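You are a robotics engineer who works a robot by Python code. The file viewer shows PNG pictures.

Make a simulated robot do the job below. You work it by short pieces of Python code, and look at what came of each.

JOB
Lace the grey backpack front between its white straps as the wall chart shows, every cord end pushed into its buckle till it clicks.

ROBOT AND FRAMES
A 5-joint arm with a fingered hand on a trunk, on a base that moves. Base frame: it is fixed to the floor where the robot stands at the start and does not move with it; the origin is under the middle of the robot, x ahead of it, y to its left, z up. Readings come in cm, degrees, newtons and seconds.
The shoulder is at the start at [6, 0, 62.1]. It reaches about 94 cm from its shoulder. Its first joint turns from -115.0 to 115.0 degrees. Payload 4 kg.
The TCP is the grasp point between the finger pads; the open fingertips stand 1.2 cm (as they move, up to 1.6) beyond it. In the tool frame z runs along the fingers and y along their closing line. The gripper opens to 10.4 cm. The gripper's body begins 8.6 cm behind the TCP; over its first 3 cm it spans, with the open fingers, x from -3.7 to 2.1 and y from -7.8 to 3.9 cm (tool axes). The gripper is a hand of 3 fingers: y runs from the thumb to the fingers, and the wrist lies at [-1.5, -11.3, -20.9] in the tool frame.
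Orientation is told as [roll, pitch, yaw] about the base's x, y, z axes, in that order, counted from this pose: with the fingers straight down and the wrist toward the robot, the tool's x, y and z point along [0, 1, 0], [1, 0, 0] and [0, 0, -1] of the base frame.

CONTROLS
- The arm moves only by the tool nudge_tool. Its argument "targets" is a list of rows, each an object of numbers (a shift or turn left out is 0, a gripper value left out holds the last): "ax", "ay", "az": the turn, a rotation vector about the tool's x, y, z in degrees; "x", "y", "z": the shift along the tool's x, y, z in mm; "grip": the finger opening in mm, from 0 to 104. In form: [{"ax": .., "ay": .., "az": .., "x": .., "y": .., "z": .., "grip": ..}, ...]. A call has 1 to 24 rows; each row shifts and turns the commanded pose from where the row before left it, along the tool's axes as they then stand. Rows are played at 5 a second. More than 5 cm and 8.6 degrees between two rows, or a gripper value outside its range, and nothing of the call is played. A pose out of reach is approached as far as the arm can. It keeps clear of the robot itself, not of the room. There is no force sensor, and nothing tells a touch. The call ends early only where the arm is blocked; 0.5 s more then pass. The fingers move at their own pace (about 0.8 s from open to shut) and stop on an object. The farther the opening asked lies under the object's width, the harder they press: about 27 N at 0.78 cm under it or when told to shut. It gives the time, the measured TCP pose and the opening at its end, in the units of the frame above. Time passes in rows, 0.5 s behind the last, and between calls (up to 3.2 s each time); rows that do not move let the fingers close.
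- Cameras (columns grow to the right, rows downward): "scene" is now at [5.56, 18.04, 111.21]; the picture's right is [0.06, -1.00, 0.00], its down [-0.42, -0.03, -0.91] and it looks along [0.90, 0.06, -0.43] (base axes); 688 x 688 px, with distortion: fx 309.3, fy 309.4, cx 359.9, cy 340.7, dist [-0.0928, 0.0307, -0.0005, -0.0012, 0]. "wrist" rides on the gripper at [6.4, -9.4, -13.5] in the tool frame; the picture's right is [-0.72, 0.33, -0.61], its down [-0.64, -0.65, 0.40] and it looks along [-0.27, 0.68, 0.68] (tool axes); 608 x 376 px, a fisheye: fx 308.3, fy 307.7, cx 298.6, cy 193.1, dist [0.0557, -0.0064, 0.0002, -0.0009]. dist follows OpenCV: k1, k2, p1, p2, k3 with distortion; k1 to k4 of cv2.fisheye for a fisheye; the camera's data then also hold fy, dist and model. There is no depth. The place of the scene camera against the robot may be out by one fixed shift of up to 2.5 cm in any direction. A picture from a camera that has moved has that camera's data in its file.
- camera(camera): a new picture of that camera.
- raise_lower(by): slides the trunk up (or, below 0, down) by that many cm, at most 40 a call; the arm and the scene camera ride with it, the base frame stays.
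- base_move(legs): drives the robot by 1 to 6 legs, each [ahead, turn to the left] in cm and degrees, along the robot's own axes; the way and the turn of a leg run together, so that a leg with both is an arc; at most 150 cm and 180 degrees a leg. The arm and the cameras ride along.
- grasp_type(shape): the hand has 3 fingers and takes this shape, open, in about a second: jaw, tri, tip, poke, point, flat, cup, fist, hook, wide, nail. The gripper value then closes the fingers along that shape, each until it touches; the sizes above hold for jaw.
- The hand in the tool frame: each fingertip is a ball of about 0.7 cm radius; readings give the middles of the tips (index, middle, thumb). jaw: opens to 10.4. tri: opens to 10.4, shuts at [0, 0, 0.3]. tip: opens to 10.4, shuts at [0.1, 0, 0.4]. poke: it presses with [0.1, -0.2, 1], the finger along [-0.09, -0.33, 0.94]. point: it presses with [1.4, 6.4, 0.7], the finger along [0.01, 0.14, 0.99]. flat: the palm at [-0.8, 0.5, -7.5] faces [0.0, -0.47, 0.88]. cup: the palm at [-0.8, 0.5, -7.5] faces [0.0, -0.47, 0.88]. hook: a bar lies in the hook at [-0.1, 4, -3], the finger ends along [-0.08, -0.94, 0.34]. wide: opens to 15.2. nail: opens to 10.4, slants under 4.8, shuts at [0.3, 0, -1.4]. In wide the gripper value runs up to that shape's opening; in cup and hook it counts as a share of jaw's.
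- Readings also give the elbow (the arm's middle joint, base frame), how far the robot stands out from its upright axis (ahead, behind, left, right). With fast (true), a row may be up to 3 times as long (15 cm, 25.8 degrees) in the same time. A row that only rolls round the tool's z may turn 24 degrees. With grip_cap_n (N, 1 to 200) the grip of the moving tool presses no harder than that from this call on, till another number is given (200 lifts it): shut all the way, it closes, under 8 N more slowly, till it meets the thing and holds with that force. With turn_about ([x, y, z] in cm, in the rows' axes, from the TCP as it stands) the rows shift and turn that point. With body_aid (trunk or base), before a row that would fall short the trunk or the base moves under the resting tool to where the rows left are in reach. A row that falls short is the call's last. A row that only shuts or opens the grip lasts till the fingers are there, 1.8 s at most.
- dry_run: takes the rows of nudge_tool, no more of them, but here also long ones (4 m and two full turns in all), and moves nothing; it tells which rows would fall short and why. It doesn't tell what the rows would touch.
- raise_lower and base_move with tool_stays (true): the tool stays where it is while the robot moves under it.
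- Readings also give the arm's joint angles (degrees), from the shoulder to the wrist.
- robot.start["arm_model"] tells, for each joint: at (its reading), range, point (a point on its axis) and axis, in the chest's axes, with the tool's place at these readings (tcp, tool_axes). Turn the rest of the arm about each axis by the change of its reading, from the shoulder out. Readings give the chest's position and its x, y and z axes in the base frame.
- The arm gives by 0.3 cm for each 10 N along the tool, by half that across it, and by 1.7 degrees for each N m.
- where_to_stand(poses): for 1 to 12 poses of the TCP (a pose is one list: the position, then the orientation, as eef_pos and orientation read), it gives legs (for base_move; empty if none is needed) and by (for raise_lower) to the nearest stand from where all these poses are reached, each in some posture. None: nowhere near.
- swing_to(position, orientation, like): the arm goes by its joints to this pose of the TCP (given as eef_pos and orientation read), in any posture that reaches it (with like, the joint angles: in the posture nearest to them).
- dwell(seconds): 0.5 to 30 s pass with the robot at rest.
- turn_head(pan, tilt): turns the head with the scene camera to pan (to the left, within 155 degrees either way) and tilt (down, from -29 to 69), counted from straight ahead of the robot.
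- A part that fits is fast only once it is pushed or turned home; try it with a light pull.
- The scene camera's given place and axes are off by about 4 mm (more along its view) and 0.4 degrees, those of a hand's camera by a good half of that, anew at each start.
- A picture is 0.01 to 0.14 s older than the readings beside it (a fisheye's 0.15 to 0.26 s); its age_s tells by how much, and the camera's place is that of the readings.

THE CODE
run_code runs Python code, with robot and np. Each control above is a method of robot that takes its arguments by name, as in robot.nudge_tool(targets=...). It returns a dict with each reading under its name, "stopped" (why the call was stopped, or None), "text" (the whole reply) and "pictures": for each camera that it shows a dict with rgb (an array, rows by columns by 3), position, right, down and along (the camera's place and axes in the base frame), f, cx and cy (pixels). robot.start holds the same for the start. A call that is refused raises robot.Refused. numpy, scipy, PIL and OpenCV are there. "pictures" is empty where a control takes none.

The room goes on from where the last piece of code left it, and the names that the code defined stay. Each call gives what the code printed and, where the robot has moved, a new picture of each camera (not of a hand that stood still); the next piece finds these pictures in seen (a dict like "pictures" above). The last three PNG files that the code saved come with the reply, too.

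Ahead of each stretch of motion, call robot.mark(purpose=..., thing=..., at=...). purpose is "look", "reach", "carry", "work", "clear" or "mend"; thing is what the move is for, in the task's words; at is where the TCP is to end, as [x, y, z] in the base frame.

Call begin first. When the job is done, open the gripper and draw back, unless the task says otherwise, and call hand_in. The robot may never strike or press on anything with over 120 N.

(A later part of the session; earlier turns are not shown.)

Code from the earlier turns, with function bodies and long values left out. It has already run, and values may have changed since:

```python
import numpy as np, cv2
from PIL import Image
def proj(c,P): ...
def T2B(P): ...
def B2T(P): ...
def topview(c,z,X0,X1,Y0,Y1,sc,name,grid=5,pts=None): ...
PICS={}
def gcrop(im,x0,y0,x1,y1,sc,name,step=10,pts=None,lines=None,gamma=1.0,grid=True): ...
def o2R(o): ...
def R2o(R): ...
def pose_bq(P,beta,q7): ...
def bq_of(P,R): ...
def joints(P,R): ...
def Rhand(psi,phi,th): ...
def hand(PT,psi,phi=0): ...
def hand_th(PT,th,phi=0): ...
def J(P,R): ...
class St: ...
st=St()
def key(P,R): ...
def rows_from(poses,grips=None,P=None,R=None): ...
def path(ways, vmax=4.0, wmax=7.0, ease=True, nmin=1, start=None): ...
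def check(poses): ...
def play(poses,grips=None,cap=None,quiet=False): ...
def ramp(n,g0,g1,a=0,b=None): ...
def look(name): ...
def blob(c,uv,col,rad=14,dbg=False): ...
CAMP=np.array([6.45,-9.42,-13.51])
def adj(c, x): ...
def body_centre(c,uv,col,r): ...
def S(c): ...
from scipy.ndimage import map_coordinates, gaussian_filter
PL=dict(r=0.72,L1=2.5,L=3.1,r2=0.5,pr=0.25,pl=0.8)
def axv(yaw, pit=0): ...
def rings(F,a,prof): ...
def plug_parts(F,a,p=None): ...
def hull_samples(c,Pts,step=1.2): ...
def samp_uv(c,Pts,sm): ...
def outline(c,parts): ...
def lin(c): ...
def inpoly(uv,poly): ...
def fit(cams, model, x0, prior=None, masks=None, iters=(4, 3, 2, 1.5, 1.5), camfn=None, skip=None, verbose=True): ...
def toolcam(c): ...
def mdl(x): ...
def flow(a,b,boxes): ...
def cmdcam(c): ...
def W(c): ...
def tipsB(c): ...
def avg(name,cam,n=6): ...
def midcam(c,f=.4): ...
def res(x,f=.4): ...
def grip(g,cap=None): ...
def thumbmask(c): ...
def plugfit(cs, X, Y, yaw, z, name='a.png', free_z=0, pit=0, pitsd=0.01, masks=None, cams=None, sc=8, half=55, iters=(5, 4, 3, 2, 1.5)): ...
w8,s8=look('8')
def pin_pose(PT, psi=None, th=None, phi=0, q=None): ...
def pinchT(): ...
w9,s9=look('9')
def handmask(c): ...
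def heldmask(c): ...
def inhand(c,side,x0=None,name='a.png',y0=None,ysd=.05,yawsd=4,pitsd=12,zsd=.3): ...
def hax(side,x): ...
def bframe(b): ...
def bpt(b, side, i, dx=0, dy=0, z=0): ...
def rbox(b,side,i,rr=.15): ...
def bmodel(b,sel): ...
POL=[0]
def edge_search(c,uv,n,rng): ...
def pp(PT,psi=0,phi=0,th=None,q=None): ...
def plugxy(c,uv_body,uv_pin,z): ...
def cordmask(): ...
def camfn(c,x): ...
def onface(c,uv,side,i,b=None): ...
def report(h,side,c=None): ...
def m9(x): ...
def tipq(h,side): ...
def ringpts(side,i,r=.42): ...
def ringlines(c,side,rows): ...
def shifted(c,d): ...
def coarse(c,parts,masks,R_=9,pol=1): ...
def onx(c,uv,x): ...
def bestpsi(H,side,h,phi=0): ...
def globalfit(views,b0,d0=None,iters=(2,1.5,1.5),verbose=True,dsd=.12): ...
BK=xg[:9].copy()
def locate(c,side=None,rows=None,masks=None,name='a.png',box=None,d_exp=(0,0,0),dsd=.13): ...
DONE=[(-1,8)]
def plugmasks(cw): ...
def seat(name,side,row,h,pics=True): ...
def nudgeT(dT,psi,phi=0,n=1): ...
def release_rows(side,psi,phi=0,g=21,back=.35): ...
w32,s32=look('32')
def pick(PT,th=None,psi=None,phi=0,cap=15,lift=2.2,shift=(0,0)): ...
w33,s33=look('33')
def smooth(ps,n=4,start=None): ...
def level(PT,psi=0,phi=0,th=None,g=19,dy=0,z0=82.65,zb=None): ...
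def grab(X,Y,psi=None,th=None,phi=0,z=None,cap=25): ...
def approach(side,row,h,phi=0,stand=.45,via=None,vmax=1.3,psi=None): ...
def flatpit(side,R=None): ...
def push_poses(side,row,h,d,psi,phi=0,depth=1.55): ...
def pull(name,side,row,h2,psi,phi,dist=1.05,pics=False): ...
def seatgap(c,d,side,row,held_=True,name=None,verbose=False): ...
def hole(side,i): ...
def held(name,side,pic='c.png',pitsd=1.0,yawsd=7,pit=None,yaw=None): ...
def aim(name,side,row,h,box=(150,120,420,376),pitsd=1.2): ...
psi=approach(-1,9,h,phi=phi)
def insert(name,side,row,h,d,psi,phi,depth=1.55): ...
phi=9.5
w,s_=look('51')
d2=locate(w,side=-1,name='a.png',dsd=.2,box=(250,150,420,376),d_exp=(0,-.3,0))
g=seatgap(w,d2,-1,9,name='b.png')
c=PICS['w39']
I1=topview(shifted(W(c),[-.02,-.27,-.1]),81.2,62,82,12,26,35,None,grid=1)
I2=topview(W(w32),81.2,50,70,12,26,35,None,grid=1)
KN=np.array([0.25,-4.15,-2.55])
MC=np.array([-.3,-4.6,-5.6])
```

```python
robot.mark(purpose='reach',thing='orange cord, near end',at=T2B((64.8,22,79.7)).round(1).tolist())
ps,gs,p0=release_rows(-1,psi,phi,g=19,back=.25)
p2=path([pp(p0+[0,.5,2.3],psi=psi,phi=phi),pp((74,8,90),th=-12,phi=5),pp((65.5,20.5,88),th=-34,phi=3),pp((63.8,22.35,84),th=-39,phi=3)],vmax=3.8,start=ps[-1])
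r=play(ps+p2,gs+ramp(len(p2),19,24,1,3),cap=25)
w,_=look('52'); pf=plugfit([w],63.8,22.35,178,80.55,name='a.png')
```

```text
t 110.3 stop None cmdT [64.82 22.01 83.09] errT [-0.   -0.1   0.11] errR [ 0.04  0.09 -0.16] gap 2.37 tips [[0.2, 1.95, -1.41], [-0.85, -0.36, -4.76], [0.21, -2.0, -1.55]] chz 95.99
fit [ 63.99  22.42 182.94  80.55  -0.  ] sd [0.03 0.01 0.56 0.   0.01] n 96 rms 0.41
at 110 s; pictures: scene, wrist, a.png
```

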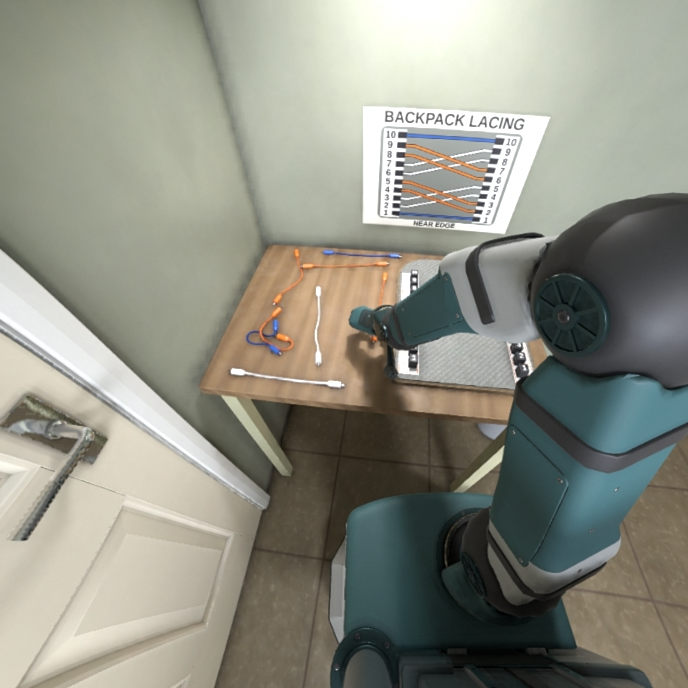

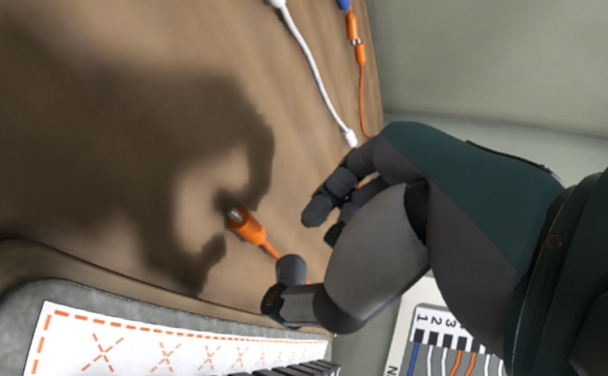

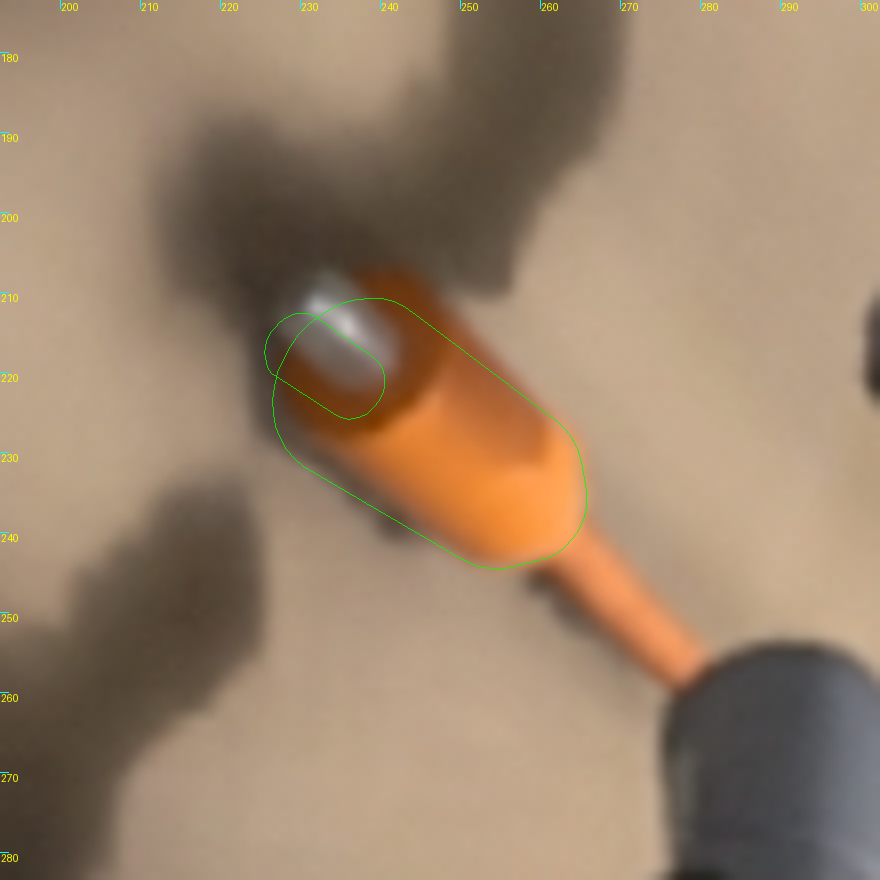

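```python
COL=['w']
_edge0=edge_search
def chroma(c,col):
    k='ch'+col
    if k not in c:
        im=gaussian_filter(lin(c),(.5,.5,0)); s_=im.sum(2)+.12; f=(im[...,0]-im[...,2])/s_ if col=='o' else (im[...,2]-im[...,0])/s_
        c[k]={'lin':np.repeat((f*.9).astype(np.float32)[...,None],3,2)}
    return c[k]
def edge_search(c,uv,n,rng):
    if POL[0]==0 and COL[0]!='w':
        POL[0]=-1
        try: return _edge0(chroma(c,COL[0]),uv,n,rng)
        finally: POL[0]=0
    return _edge0(c,uv,n,rng)
_fit0=fit
def fit(cams,model,x0,**kw):
    if POL[0]==0 and COL[0]!='w' and 'skip' not in kw: kw['skip']=lambda ci,pi:pi%2==1
    return _fit0(cams,model,x0,**kw)
COL[0]='o'
pf=plugfit([w],63.9,22.45,178,80.55,name='a.png')
def m9(x):
    p=dict(PL); p.update(r=x[3],L1=x[4],L=x[5],r2=x[6]); return plug_parts(T2B([x[0],x[1],80.55])+axv(x[2])*x[5]/2,axv(x[2]),p)
for c in (w9,w8): fit([W(c)],m9,[88.2,44.4,99,.62,2.42,2.95,.42],iters=(5,4,3,2,1.5))
```

```text
fit [ 63.94  22.53 178.3   80.55   0.  ] sd [0.03 0.01 0.58 0.   0.01] n 88 rms 0.42
fit [88.38 44.53 99.43  0.7   2.42  3.    0.47] sd [0.01 0.02 0.74 0.01 0.08 0.04 0.04] n 97 rms 0.18
fit [88.35 44.47 99.79  0.71  2.43  3.04  0.46] sd [0.01 0.03 0.81 0.01 0.11 0.05 0.05] n 83 rms 0.18
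at 110 s; pictures: a.png
```

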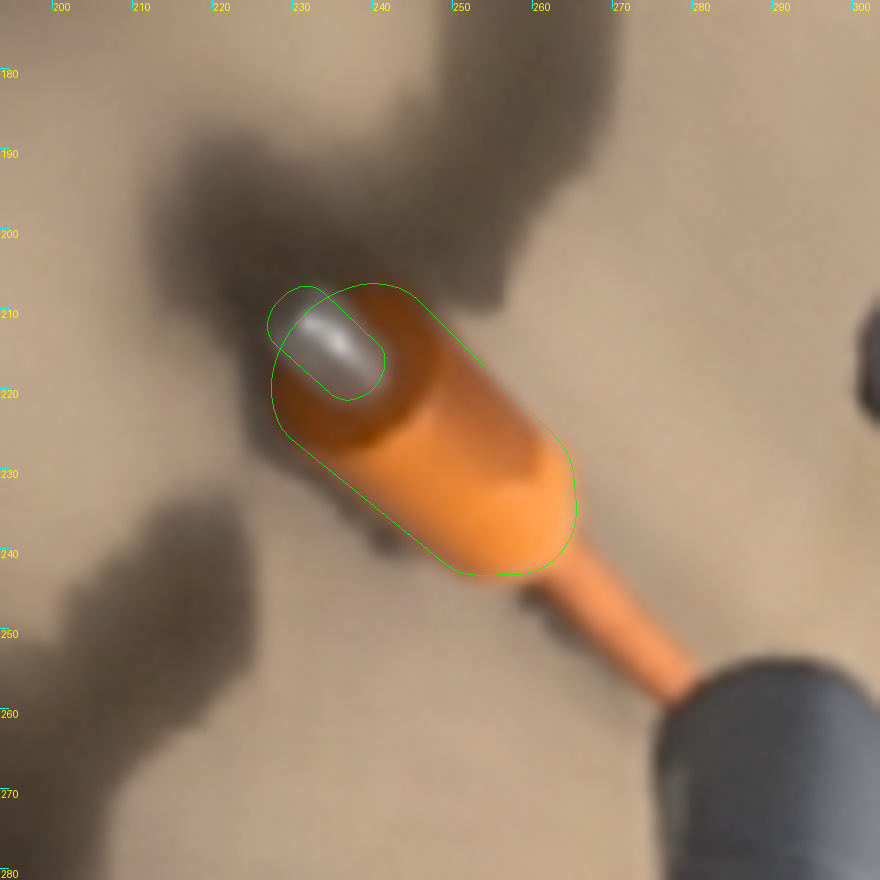

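```python
pick((63.94,22.53,80.63),th=-39,phi=3,shift=(.3,.1))
w,_=look('53'); h=inhand(w,1,[.4,-.1,-1.45,-8,-38],name='a.png',pitsd=10,yawsd=10,zsd=1,y0=-.1); report(h,1)
if .6<st.last['finger_gap']<1.3:
    robot.mark(purpose='carry',thing='orange cord',at=T2B((81.5,8,81)).round(1).tolist())
    ps=smooth(path([pp((72,22.8,93),th=-30),pp((80,22,101.5),th=-22),pp((80,20,108),th=-15),pp((75,10,111.5),th=-5),pp((67.5,-4.2,107.5),psi=0)],vmax=3.8,ease=False)); print(len(ps))
    r=play(ps)
```

```text
t 112.6 stop None cmdT [64.96 22.19 79.72] errT [0.12 0.01 0.21] errR [ 0.18 -0.08 -0.07] gap 1.02 tips [[0.33, 1.1, -1.45], [-0.75, -0.35, -4.97], [0.33, -1.27, -1.61]] chz 95.98
t 113.7 stop None cmdT [65.26 22.29 81.92] errT [0.04 0.   0.06] errR [ 0.13  0.05 -0.22] gap 0.78 tips [[0.21, 1.06, -1.35], [-0.85, -0.33, -5.87], [0.33, -1.27, -1.61]] chz 95.98
fit [  0.55  -0.07  -1.38  -0.06 -37.73] sd [0.06 0.05 0.07 5.27 2.37] n 72 rms 0.51
centre [64.05 22.75 82.65] yaw 157.7 pitch -1.3 tip [61.82 23.66 82.59]
20
t 118.2 stop None cmdT [ 67.62  -4.63 106.16] errT [-0.    0.04  0.05] errR [ 0.21 -0.4  -0.3 ] gap 0.62 tips [[0.3, 0.89, -1.4], [-0.82, -0.2, -5.89], [0.25, -1.36, -1.41]] chz 95.99
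at 118 s; pictures: scene, wrist, a.png
```

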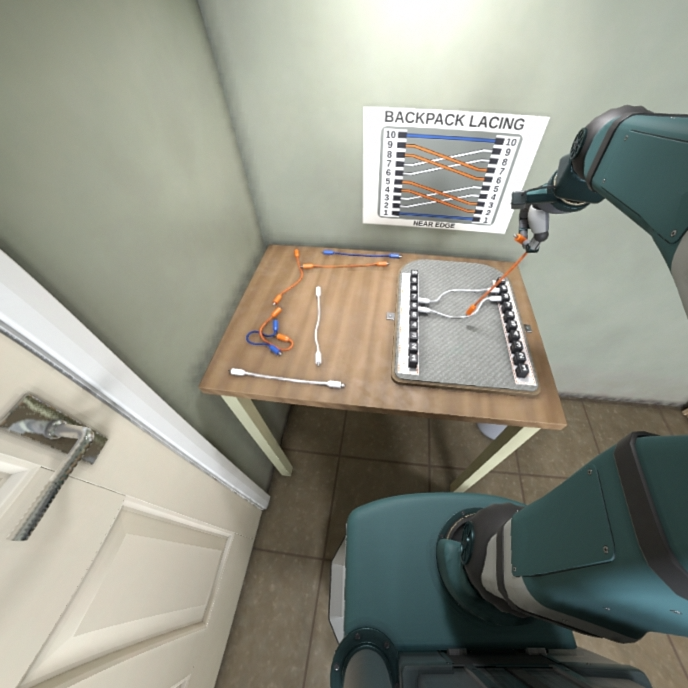

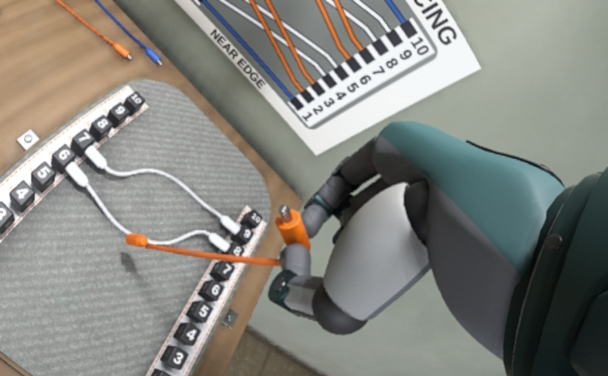

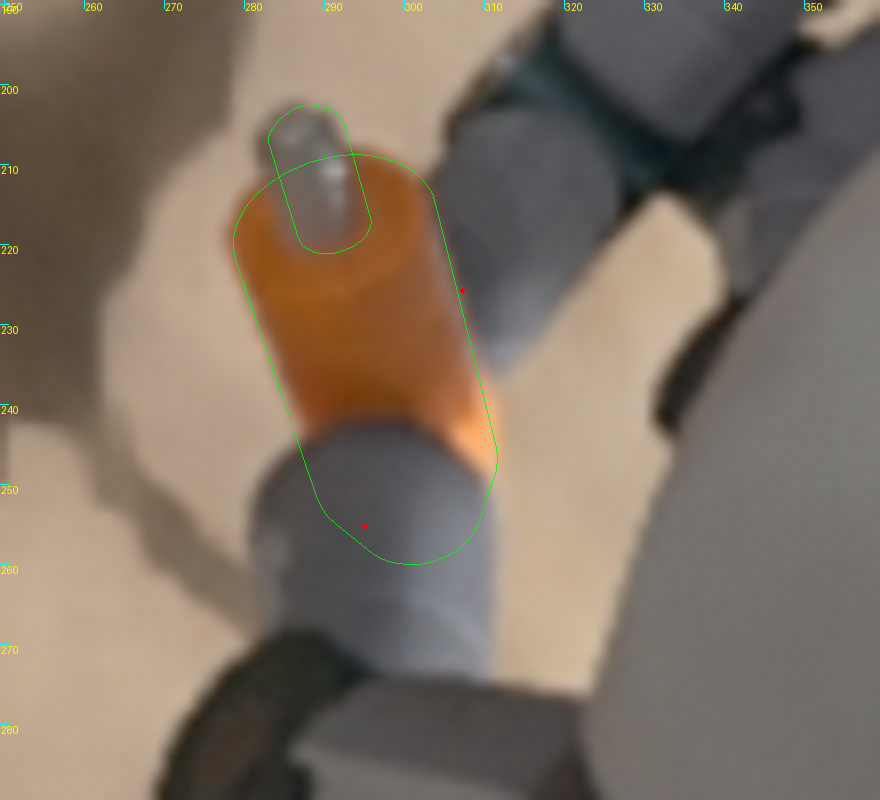

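```python
def hang(name,col):
    w,s_=look(name); out=[]
    for c,cc in ((w,W(w)),(s_,S(s_))):
        im=gaussian_filter(c['rgb'].astype(float),(1,1,0))
        f={'o':im[...,0]-im[...,2],'b':im[...,2]-im[...,0],'w':im.min(2)}[col]
        p=pinchT()+[0,0,-21.5]; cand=np.array([[x,y,0] for x in np.arange(-6,6.1,.25) for y in np.arange(-8,8.1,.25)])+p
        uv=proj(cc,T2B(cand)); g=gaussian_filter(f,1.5 if c is w else .7); out.append(map_coordinates(g,[uv[:,1],uv[:,0]],order=1))
    k=(out[0]+out[1]).argmax(); print('hanging plug',cand[k],'rel',cand[k]-pinchT()); return cand[k]
hang('54','o')
gcrop(PICS['s54']['rgb'],400,220,560,360,5,'a.png',grid=False)
```

```text
hanging plug [68.  -5.7 86. ] rel [  0.5  -1.5 -21.5]
at 121 s; pictures: a.png
```

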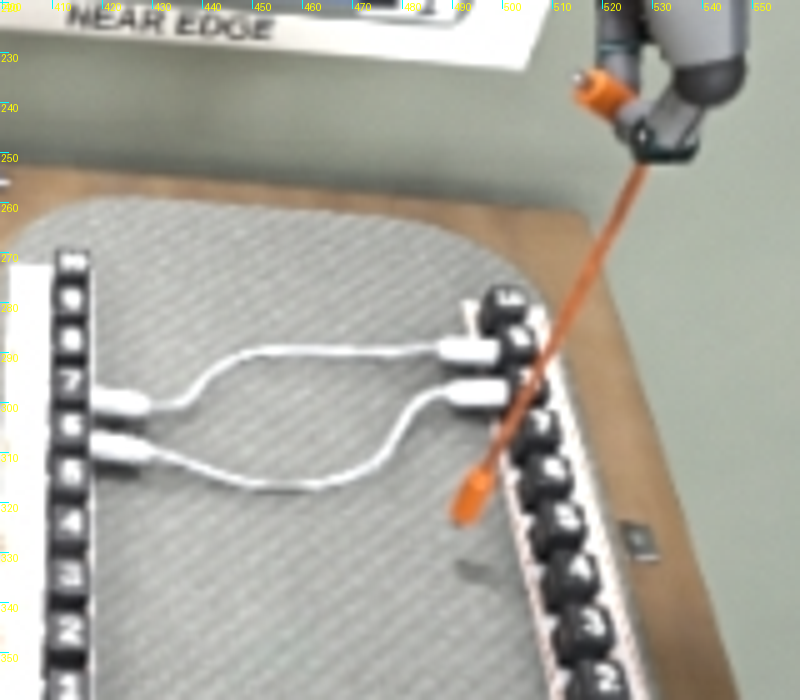

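```python
ps=path([pp((67.5,-3.9,105.3)),pp((67.3,1.8,103.2)),pp((67,7,98)),pp((69,8.4,92)),pp((76,8.3,87.3)),pp((81.3,7.8,84))],vmax=2.8)
play(ps)
level((81.3,7.8),dy=.55,th=2.5,psi=None)
w,s_=look('55')
pf=plugfit([w],81.3,8.4,92,82.17,name='a.png',masks=[heldmask(w)]); print(pinchT())
topview(S(s_),82,58,95,-18,20,22,'b.png')
```

```text
t 125.1 stop None cmdT [81.42  7.6  82.61] errT [-0.08 -0.1   0.08] errR [ 0.14  0.1  -0.1 ] gap 0.65 tips [[0.39, 0.86, -1.38], [-0.82, -0.2, -5.89], [0.21, -1.36, -1.48]] chz 95.99
t 126.6 stop None cmdT [81.42  8.15 80.83] errT [-0.01 -0.01  0.12] errR [ 0.   -0.1  -0.06] gap 2.1 tips [[0.26, 1.62, -1.42], [-0.79, -0.31, -4.88], [0.24, -1.96, -1.52]] chz 95.99
fit [81.4   8.76 93.5  82.17  0.  ] sd [0.01 0.02 0.61 0.   0.01] n 118 rms 0.42
[81.3   8.35 82.22]
at 127 s; pictures: scene, wrist, a.png, b.png
```

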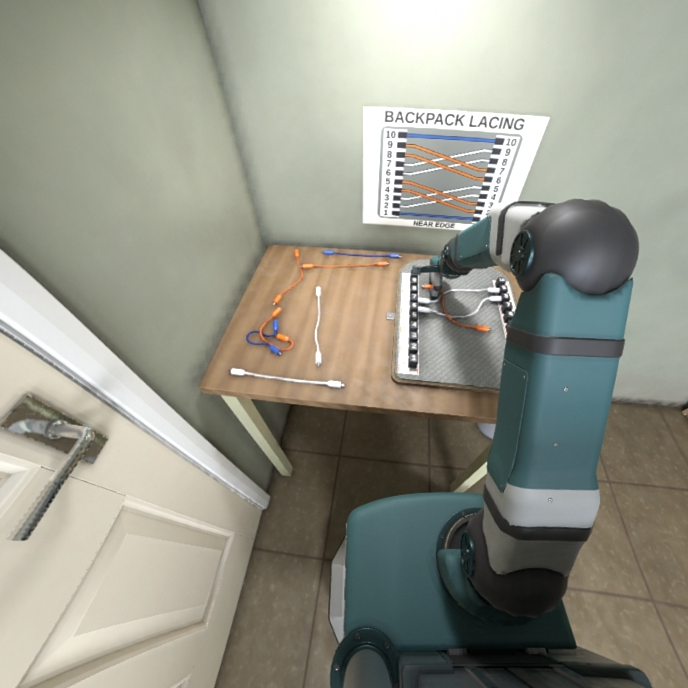

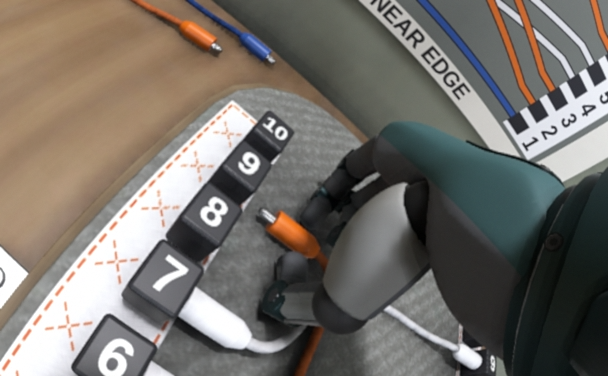

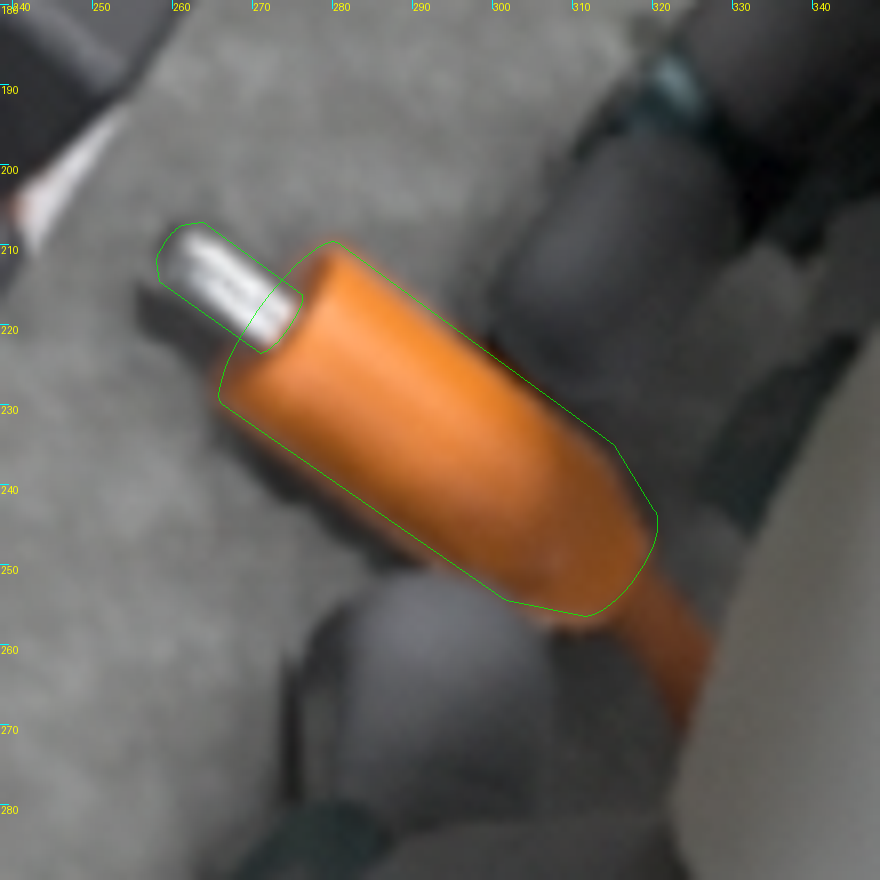

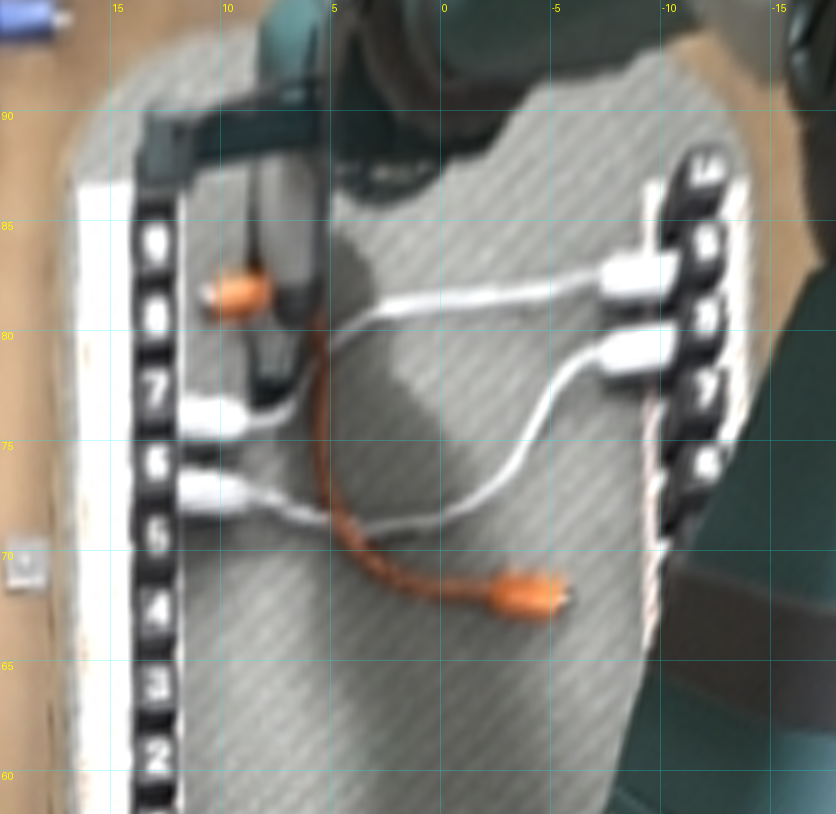

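```python
def setcol(c):
    COL[0]=c; PL.update(r=.66 if c=='w' else .70,L=2.97 if c=='w' else 3.03,L1=2.43 if c=='w' else 2.46,r2=.46 if c=='w' else .49,pl=.92 if c=='w' else .89)
setcol('o')
grab(81.35,8.62,th=2.5)
h=held('56',1)
robot.mark(purpose='work',thing='orange cord end into left buckle 8',at=T2B(hole(1,8)+[0,-1.5,-1.3]).round(1).tolist())
phi=13; psi=approach(1,8,h,phi=phi)
h,d=aim('57',1,8,h)
```

```text
t 127.5 stop None cmdT [81.47  8.42 80.8 ] errT [-0.01 -0.08  0.12] errR [ 0.1 -0.2 -0.3] gap 1.08 tips [[0.27, 1.09, -1.37], [-0.83, -0.43, -4.68], [0.18, -1.32, -1.5]] chz 95.99
fit [ 0.42 -0.05 -1.4   4.95  2.14] sd [0.03 0.04 0.05 1.12 0.98] n 100 rms 0.44
centre [81.42  8.78 82.22] yaw 85.8 pitch 0.4 tip [81.6  11.18 82.23]
psi 3.7 misalign 2.6
t 128.9 stop None cmdT [77.81  8.88 81.89] errT [-0.01 -0.09  0.12] errR [ 0.08 -0.1  -0.28] gap 0.73 tips [[0.37, 0.89, -1.38], [-0.96, -0.37, -5.84], [0.31, -1.27, -1.65]] chz 95.99
fit [ 0.45 -0.09 -1.38 -2.07  1.03] sd [0.03 0.04 0.05 1.13 1.13] n 98 rms 0.43
offset [ 0.   -0.17 -0.09] sd [0.01 0.   0.02] n 575 rms 0.27
tip-hole [-0.33 -0.6   0.12] yaw err 5.8 pitch 0.1
at 129 s; pictures: scene, wrist, c.png, b.png, a.png
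```

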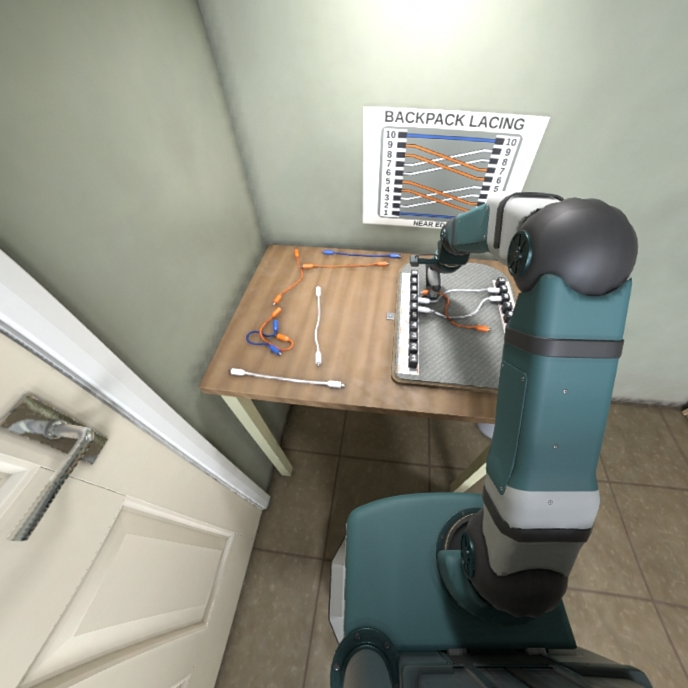

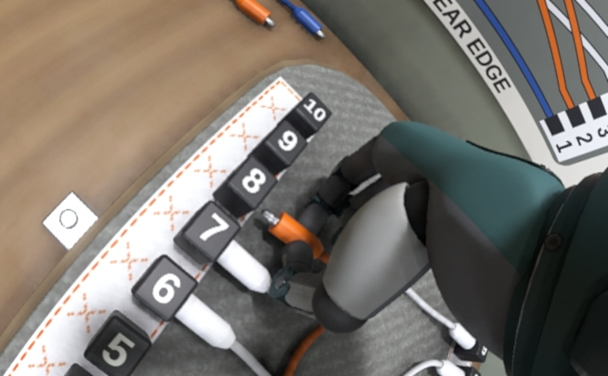

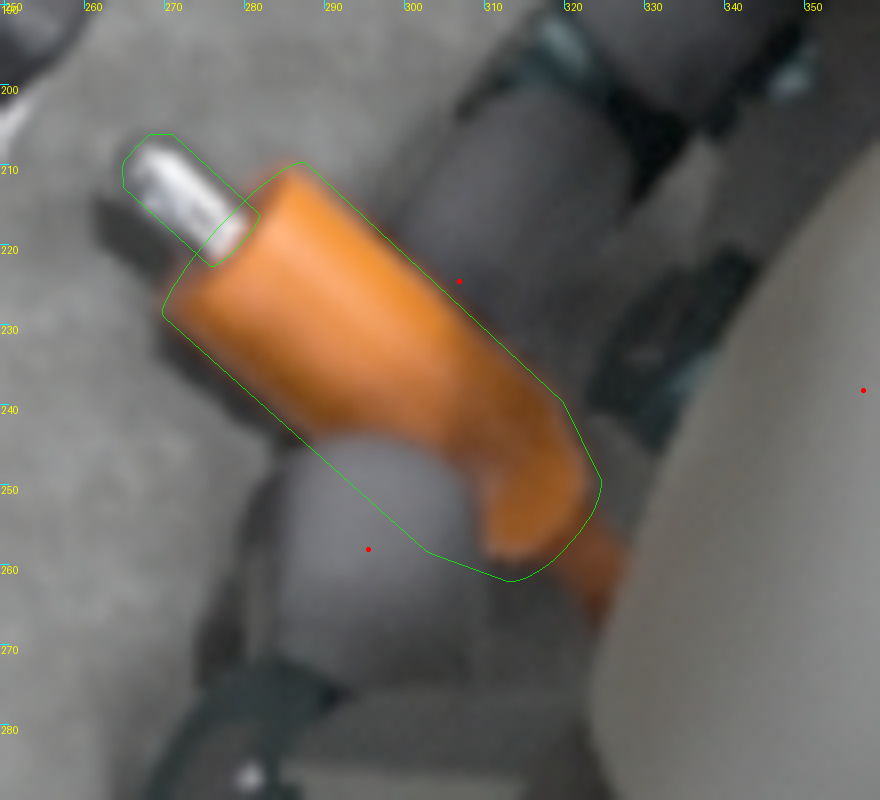

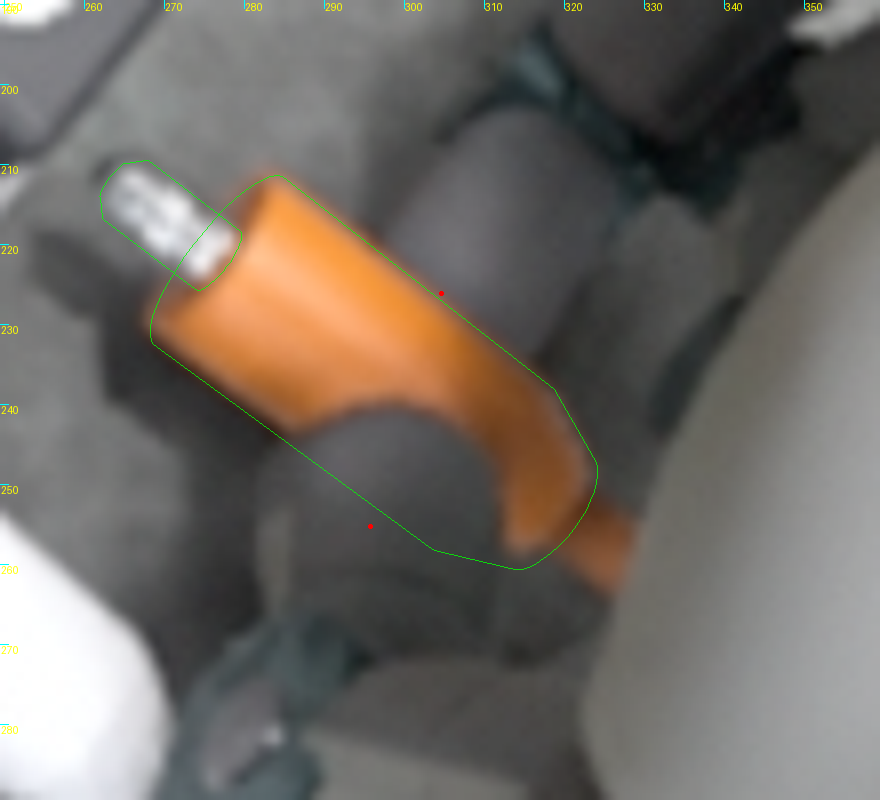

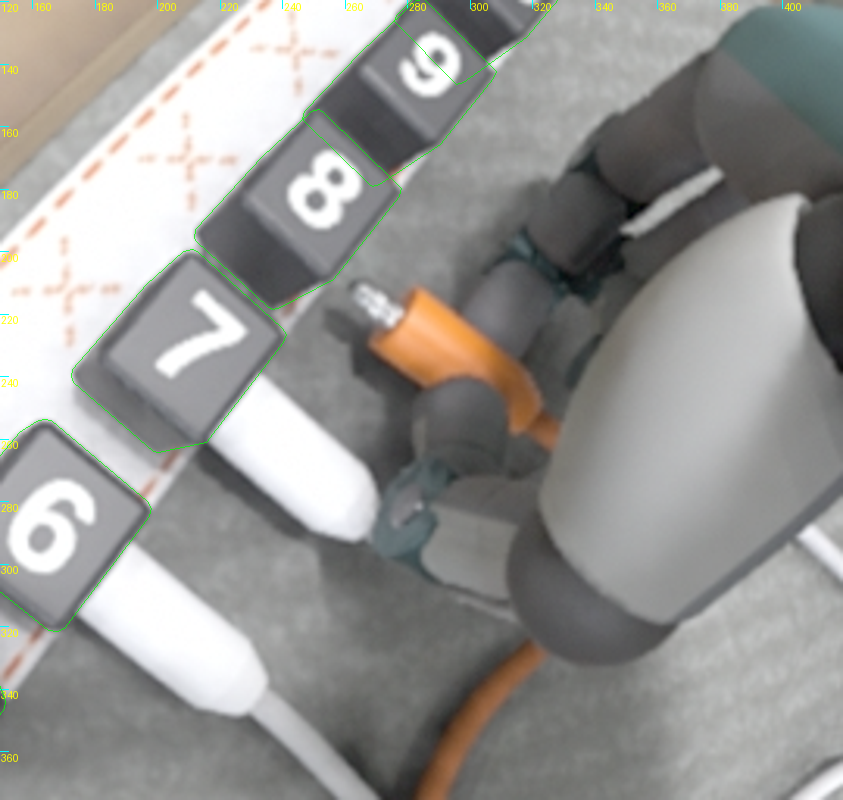

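```python
def chroma(c,col):
    k='ch2'+col
    if k not in c:
        im=lin(c); s_=im.sum(2)+1.5; f=(im[...,0]-im[...,2])/s_ if col=='o' else (im[...,2]-im[...,0])/s_
        c[k]={'lin':np.repeat((f*2.2).astype(np.float32)[...,None],3,2)}
    return c[k]
def setcol(c): COL[0]=c; PL.update(r=.66,L=2.97,L1=2.43,r2=.46,pl=.92)
setcol('o')
x0=h.copy(); x0[4]=st.pit-1
h=inhand(PICS['w57'],1,x0,name='c.png',pitsd=1.2,yawsd=6,zsd=1,y0=-.1); report(h,1); print('tip-hole',B2T(st.P+st.R@tipq(h,1))+d-hole(1,8))
def push_poses(side,row,h,d,psi,phi=0,depth=1.55):
    H=hole(side,row); q=tipq(h,side); ax_=bframe(BK)@[0,side,0]
    Rn_=pp(H,psi=psi,phi=phi,q=q)[1]; a=B2T(Rn_@hax(side,h)); lat=a-ax_*(a@ax_); lat=lat*(PL['L']/2+PL['pl'])
    off=B2T(st.P+st.R@q)+d-H; corr=-(off-ax_*(off@ax_))
    dd=np.array([d[0],0,d[2]]); dd[0]=dd[0] if abs(corr[0])<.15 else np.clip(dd[0]-.06*np.sign(corr[0]),-.15,.15)
    ys=[-.25,.05,.35,.65,.95,(.95+depth)/2,depth]; fs=[0,0,0,.3,.6,.8,.9]
    if np.linalg.norm(corr)>.2: ys=[-.38]+ys; fs=[0]+fs
    return [pp(H+ax_*y-dd+lat*f,psi=psi,phi=phi,q=q) for y,f in zip(ys,fs)]
psi,err=bestpsi(hole(1,8),1,h,phi); print(psi,err)
ok=insert('58',1,8,h,d,psi,phi); print(ok)
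```

```text
fit [ 0.53 -0.07 -1.39 -2.08  0.79] sd [0.03 0.04 0.05 1.06 1.09] n 94 rms 0.32
centre [78.02  9.41 83.26] yaw 95.7 pitch 0.3 tip [77.78 11.81 83.28]
tip-hole [-0.31 -0.52  0.13]
-0.4179044272939574 2.587846853391858
t 130.9 stop None cmdT [77.9  10.86 81.71] errT [ 0.04 -0.44  0.29] errR [ 0.2   0.1  -0.63] gap 0.68 tips [[0.3, 1.0, -1.43], [-0.96, -0.37, -5.84], [0.0, -1.03, -1.52]] chz 96.13
offset [ 0.07 -0.41 -0.02] sd [0.01 0.01 0.02] n 517 rms 0.36
pushed: gap [-0.01  0.11  0.06]
t 132.0 stop None cmdT [77.9   9.8  81.72] errT [0.04 0.04 0.23] errR [ 0.1   0.1  -0.31] gap 0.79 tips [[0.35, 1.06, -1.44], [-0.98, -0.18, -5.88], [0.46, -1.3, -1.57]] chz 95.94
offset [ 0.    0.28 -0.02] sd [0.01 0.01 0.02] n 524 rms 0.24
pulled: gap [ 0.01 -0.02 -0.01] hand held back by 0.28
True
at 132 s; pictures: scene, wrist, c.png, a.png, b.png
```

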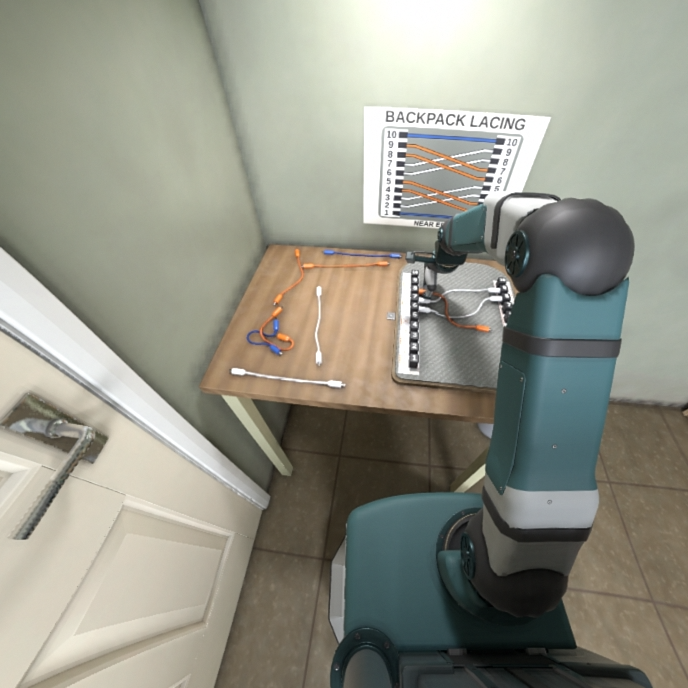

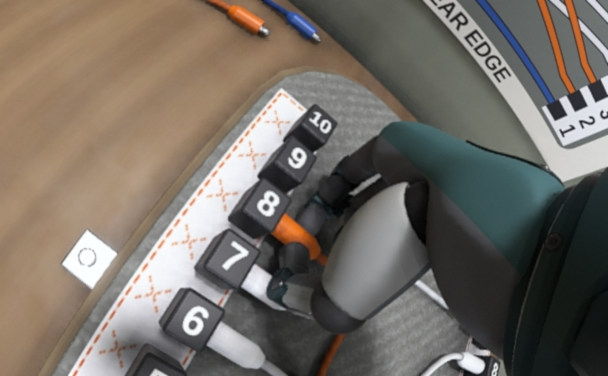

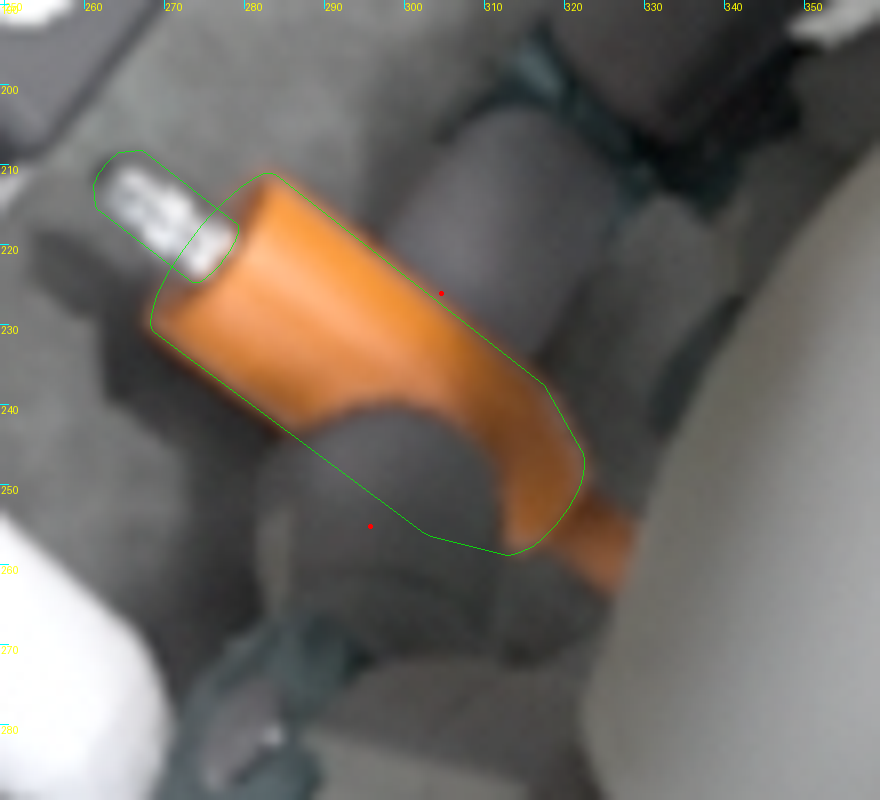

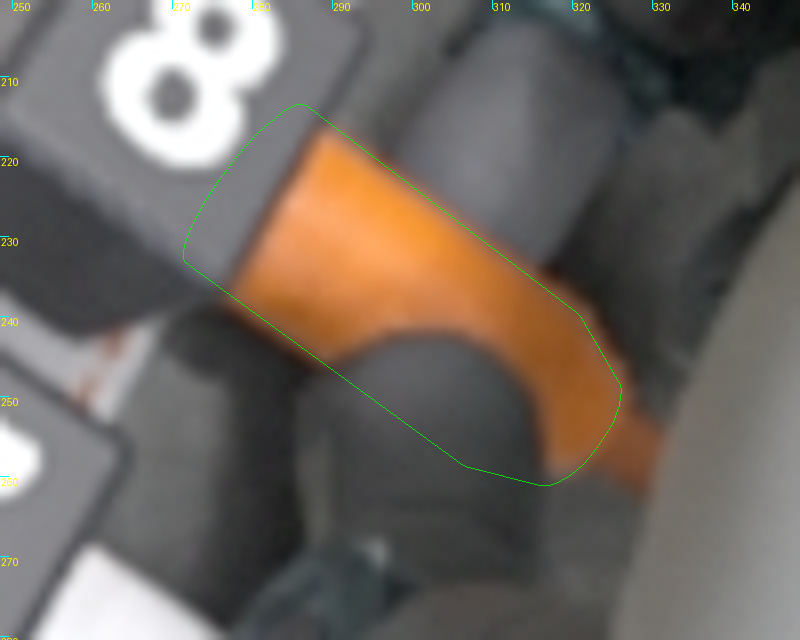

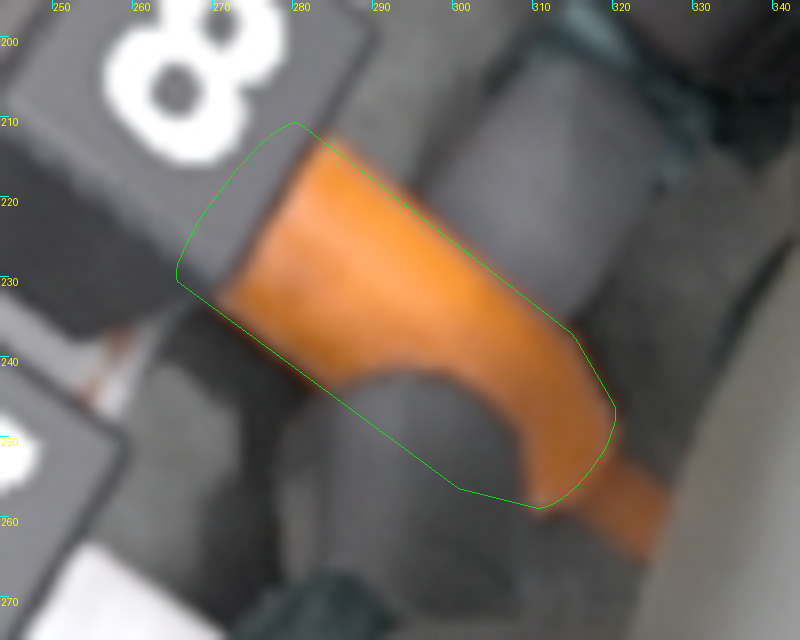

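```python
DONE.append((1,8))
robot.mark(purpose='reach',thing='second orange cord, right end',at=T2B((91.7,22.9,79.3)).round(1).tolist())
ps,gs,p0=release_rows(1,psi,phi,g=19)
p2=path([pp(p0+[0,-.2,2.4],psi=psi,phi=phi),pp((84,15,88),th=-2,phi=5),pp((91.6,23.1,84),th=-6)],vmax=3.5,start=ps[-1])
r=play(ps+p2,gs+ramp(len(p2),19,24,1,3),cap=25)
w,_=look('59'); pf=plugfit([w],91.7,22.9,-80,80.55,name='a.png')
```

```text
t 134.6 stop None cmdT [91.87 22.78 82.65] errT [ 0.15 -0.26 -0.03] errR [-0.17  0.14 -0.08] gap 2.48 tips [[0.19, 2.07, -1.35], [-0.87, -0.24, -4.69], [0.34, -2.0, -1.56]] chz 95.95
fit [ 91.96  22.83 -79.89  80.55  -0.  ] sd [0.01 0.02 0.74 0.   0.01] n 80 rms 0.34
at 135 s; pictures: scene, wrist, a.png
```

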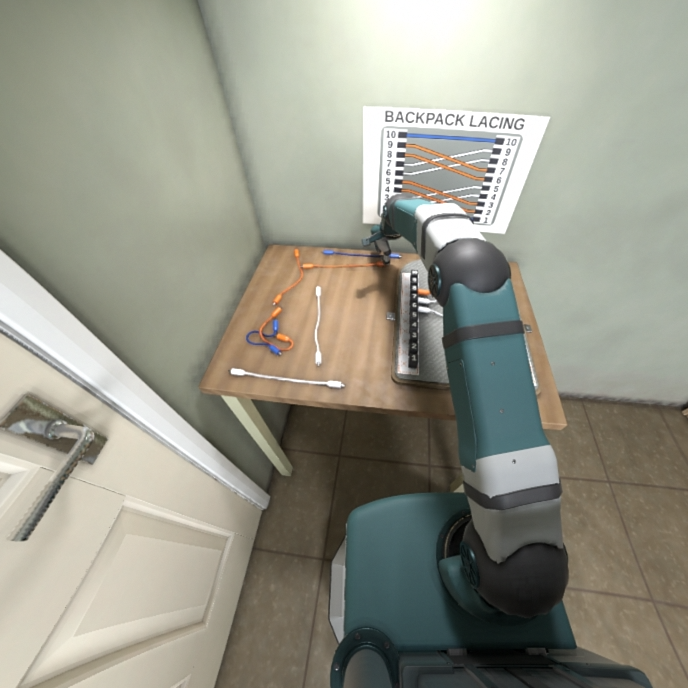

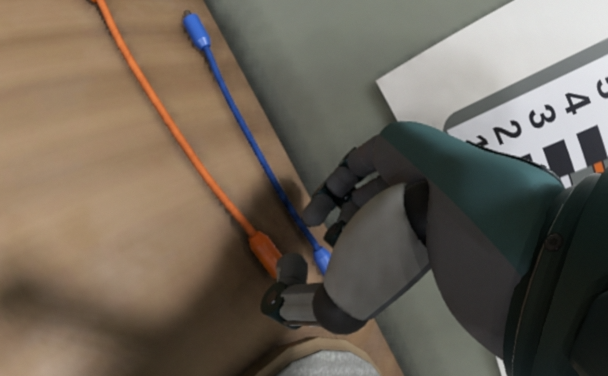

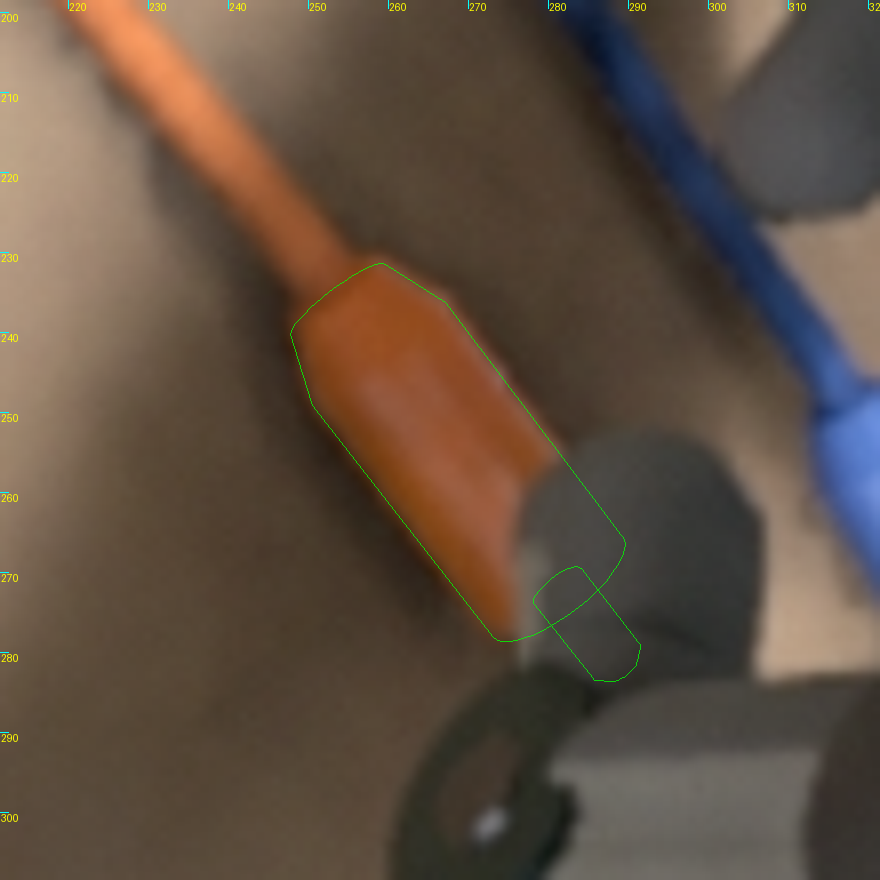

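```python
pick((91.9,23.13,80.58),th=-6,cap=25,shift=(-.1,.2))
st.pit=6.0
w,_=look('60'); h=inhand(w,-1,[0,-.1,-1.4,0,5],name='a.png',pitsd=2,yawsd=10,zsd=1,y0=-.1); report(h,-1)
if .55<st.last['finger_gap']<1.3:
    robot.mark(purpose='carry',thing='second orange cord',at=T2B((75,-7,81.8)).round(1).tolist())
    ps=smooth(path([pp((89,28,94),th=-3),pp((84,28,105),th=0,phi=-5),pp((83.5,16,110.5),th=0,phi=-5),pp((86,4.3,106.5),psi=0)],vmax=3.4,ease=False)); print(len(ps))
    r=play(ps)
```

```text
t 137.0 stop None cmdT [92.17 22.81 79.23] errT [ 0.08 -0.3   0.18] errR [ 0.04 -0.09 -0.24] gap 1.0 tips [[0.39, 0.6, -1.38], [-0.87, -0.24, -4.69], [0.17, -1.86, -1.47]] chz 95.95
t 138.1 stop None cmdT [92.07 23.01 81.43] errT [ 0.04 -0.15  0.05] errR [ 0.09  0.04 -0.31] gap 0.41 tips [[0.47, 0.81, -1.26], [-0.82, -0.38, -5.68], [0.24, -1.35, -1.58]] chz 95.94
fit [-0.26 -0.08 -1.02  1.7   5.05] sd [0.03 0.04 0.06 1.21 1.47] n 78 rms 0.4
centre [92.05 22.84 82.47] yaw -65.1 pitch 0.9 tip [93.06 20.65 82.51]
at 138 s; pictures: scene, wrist, a.png
```

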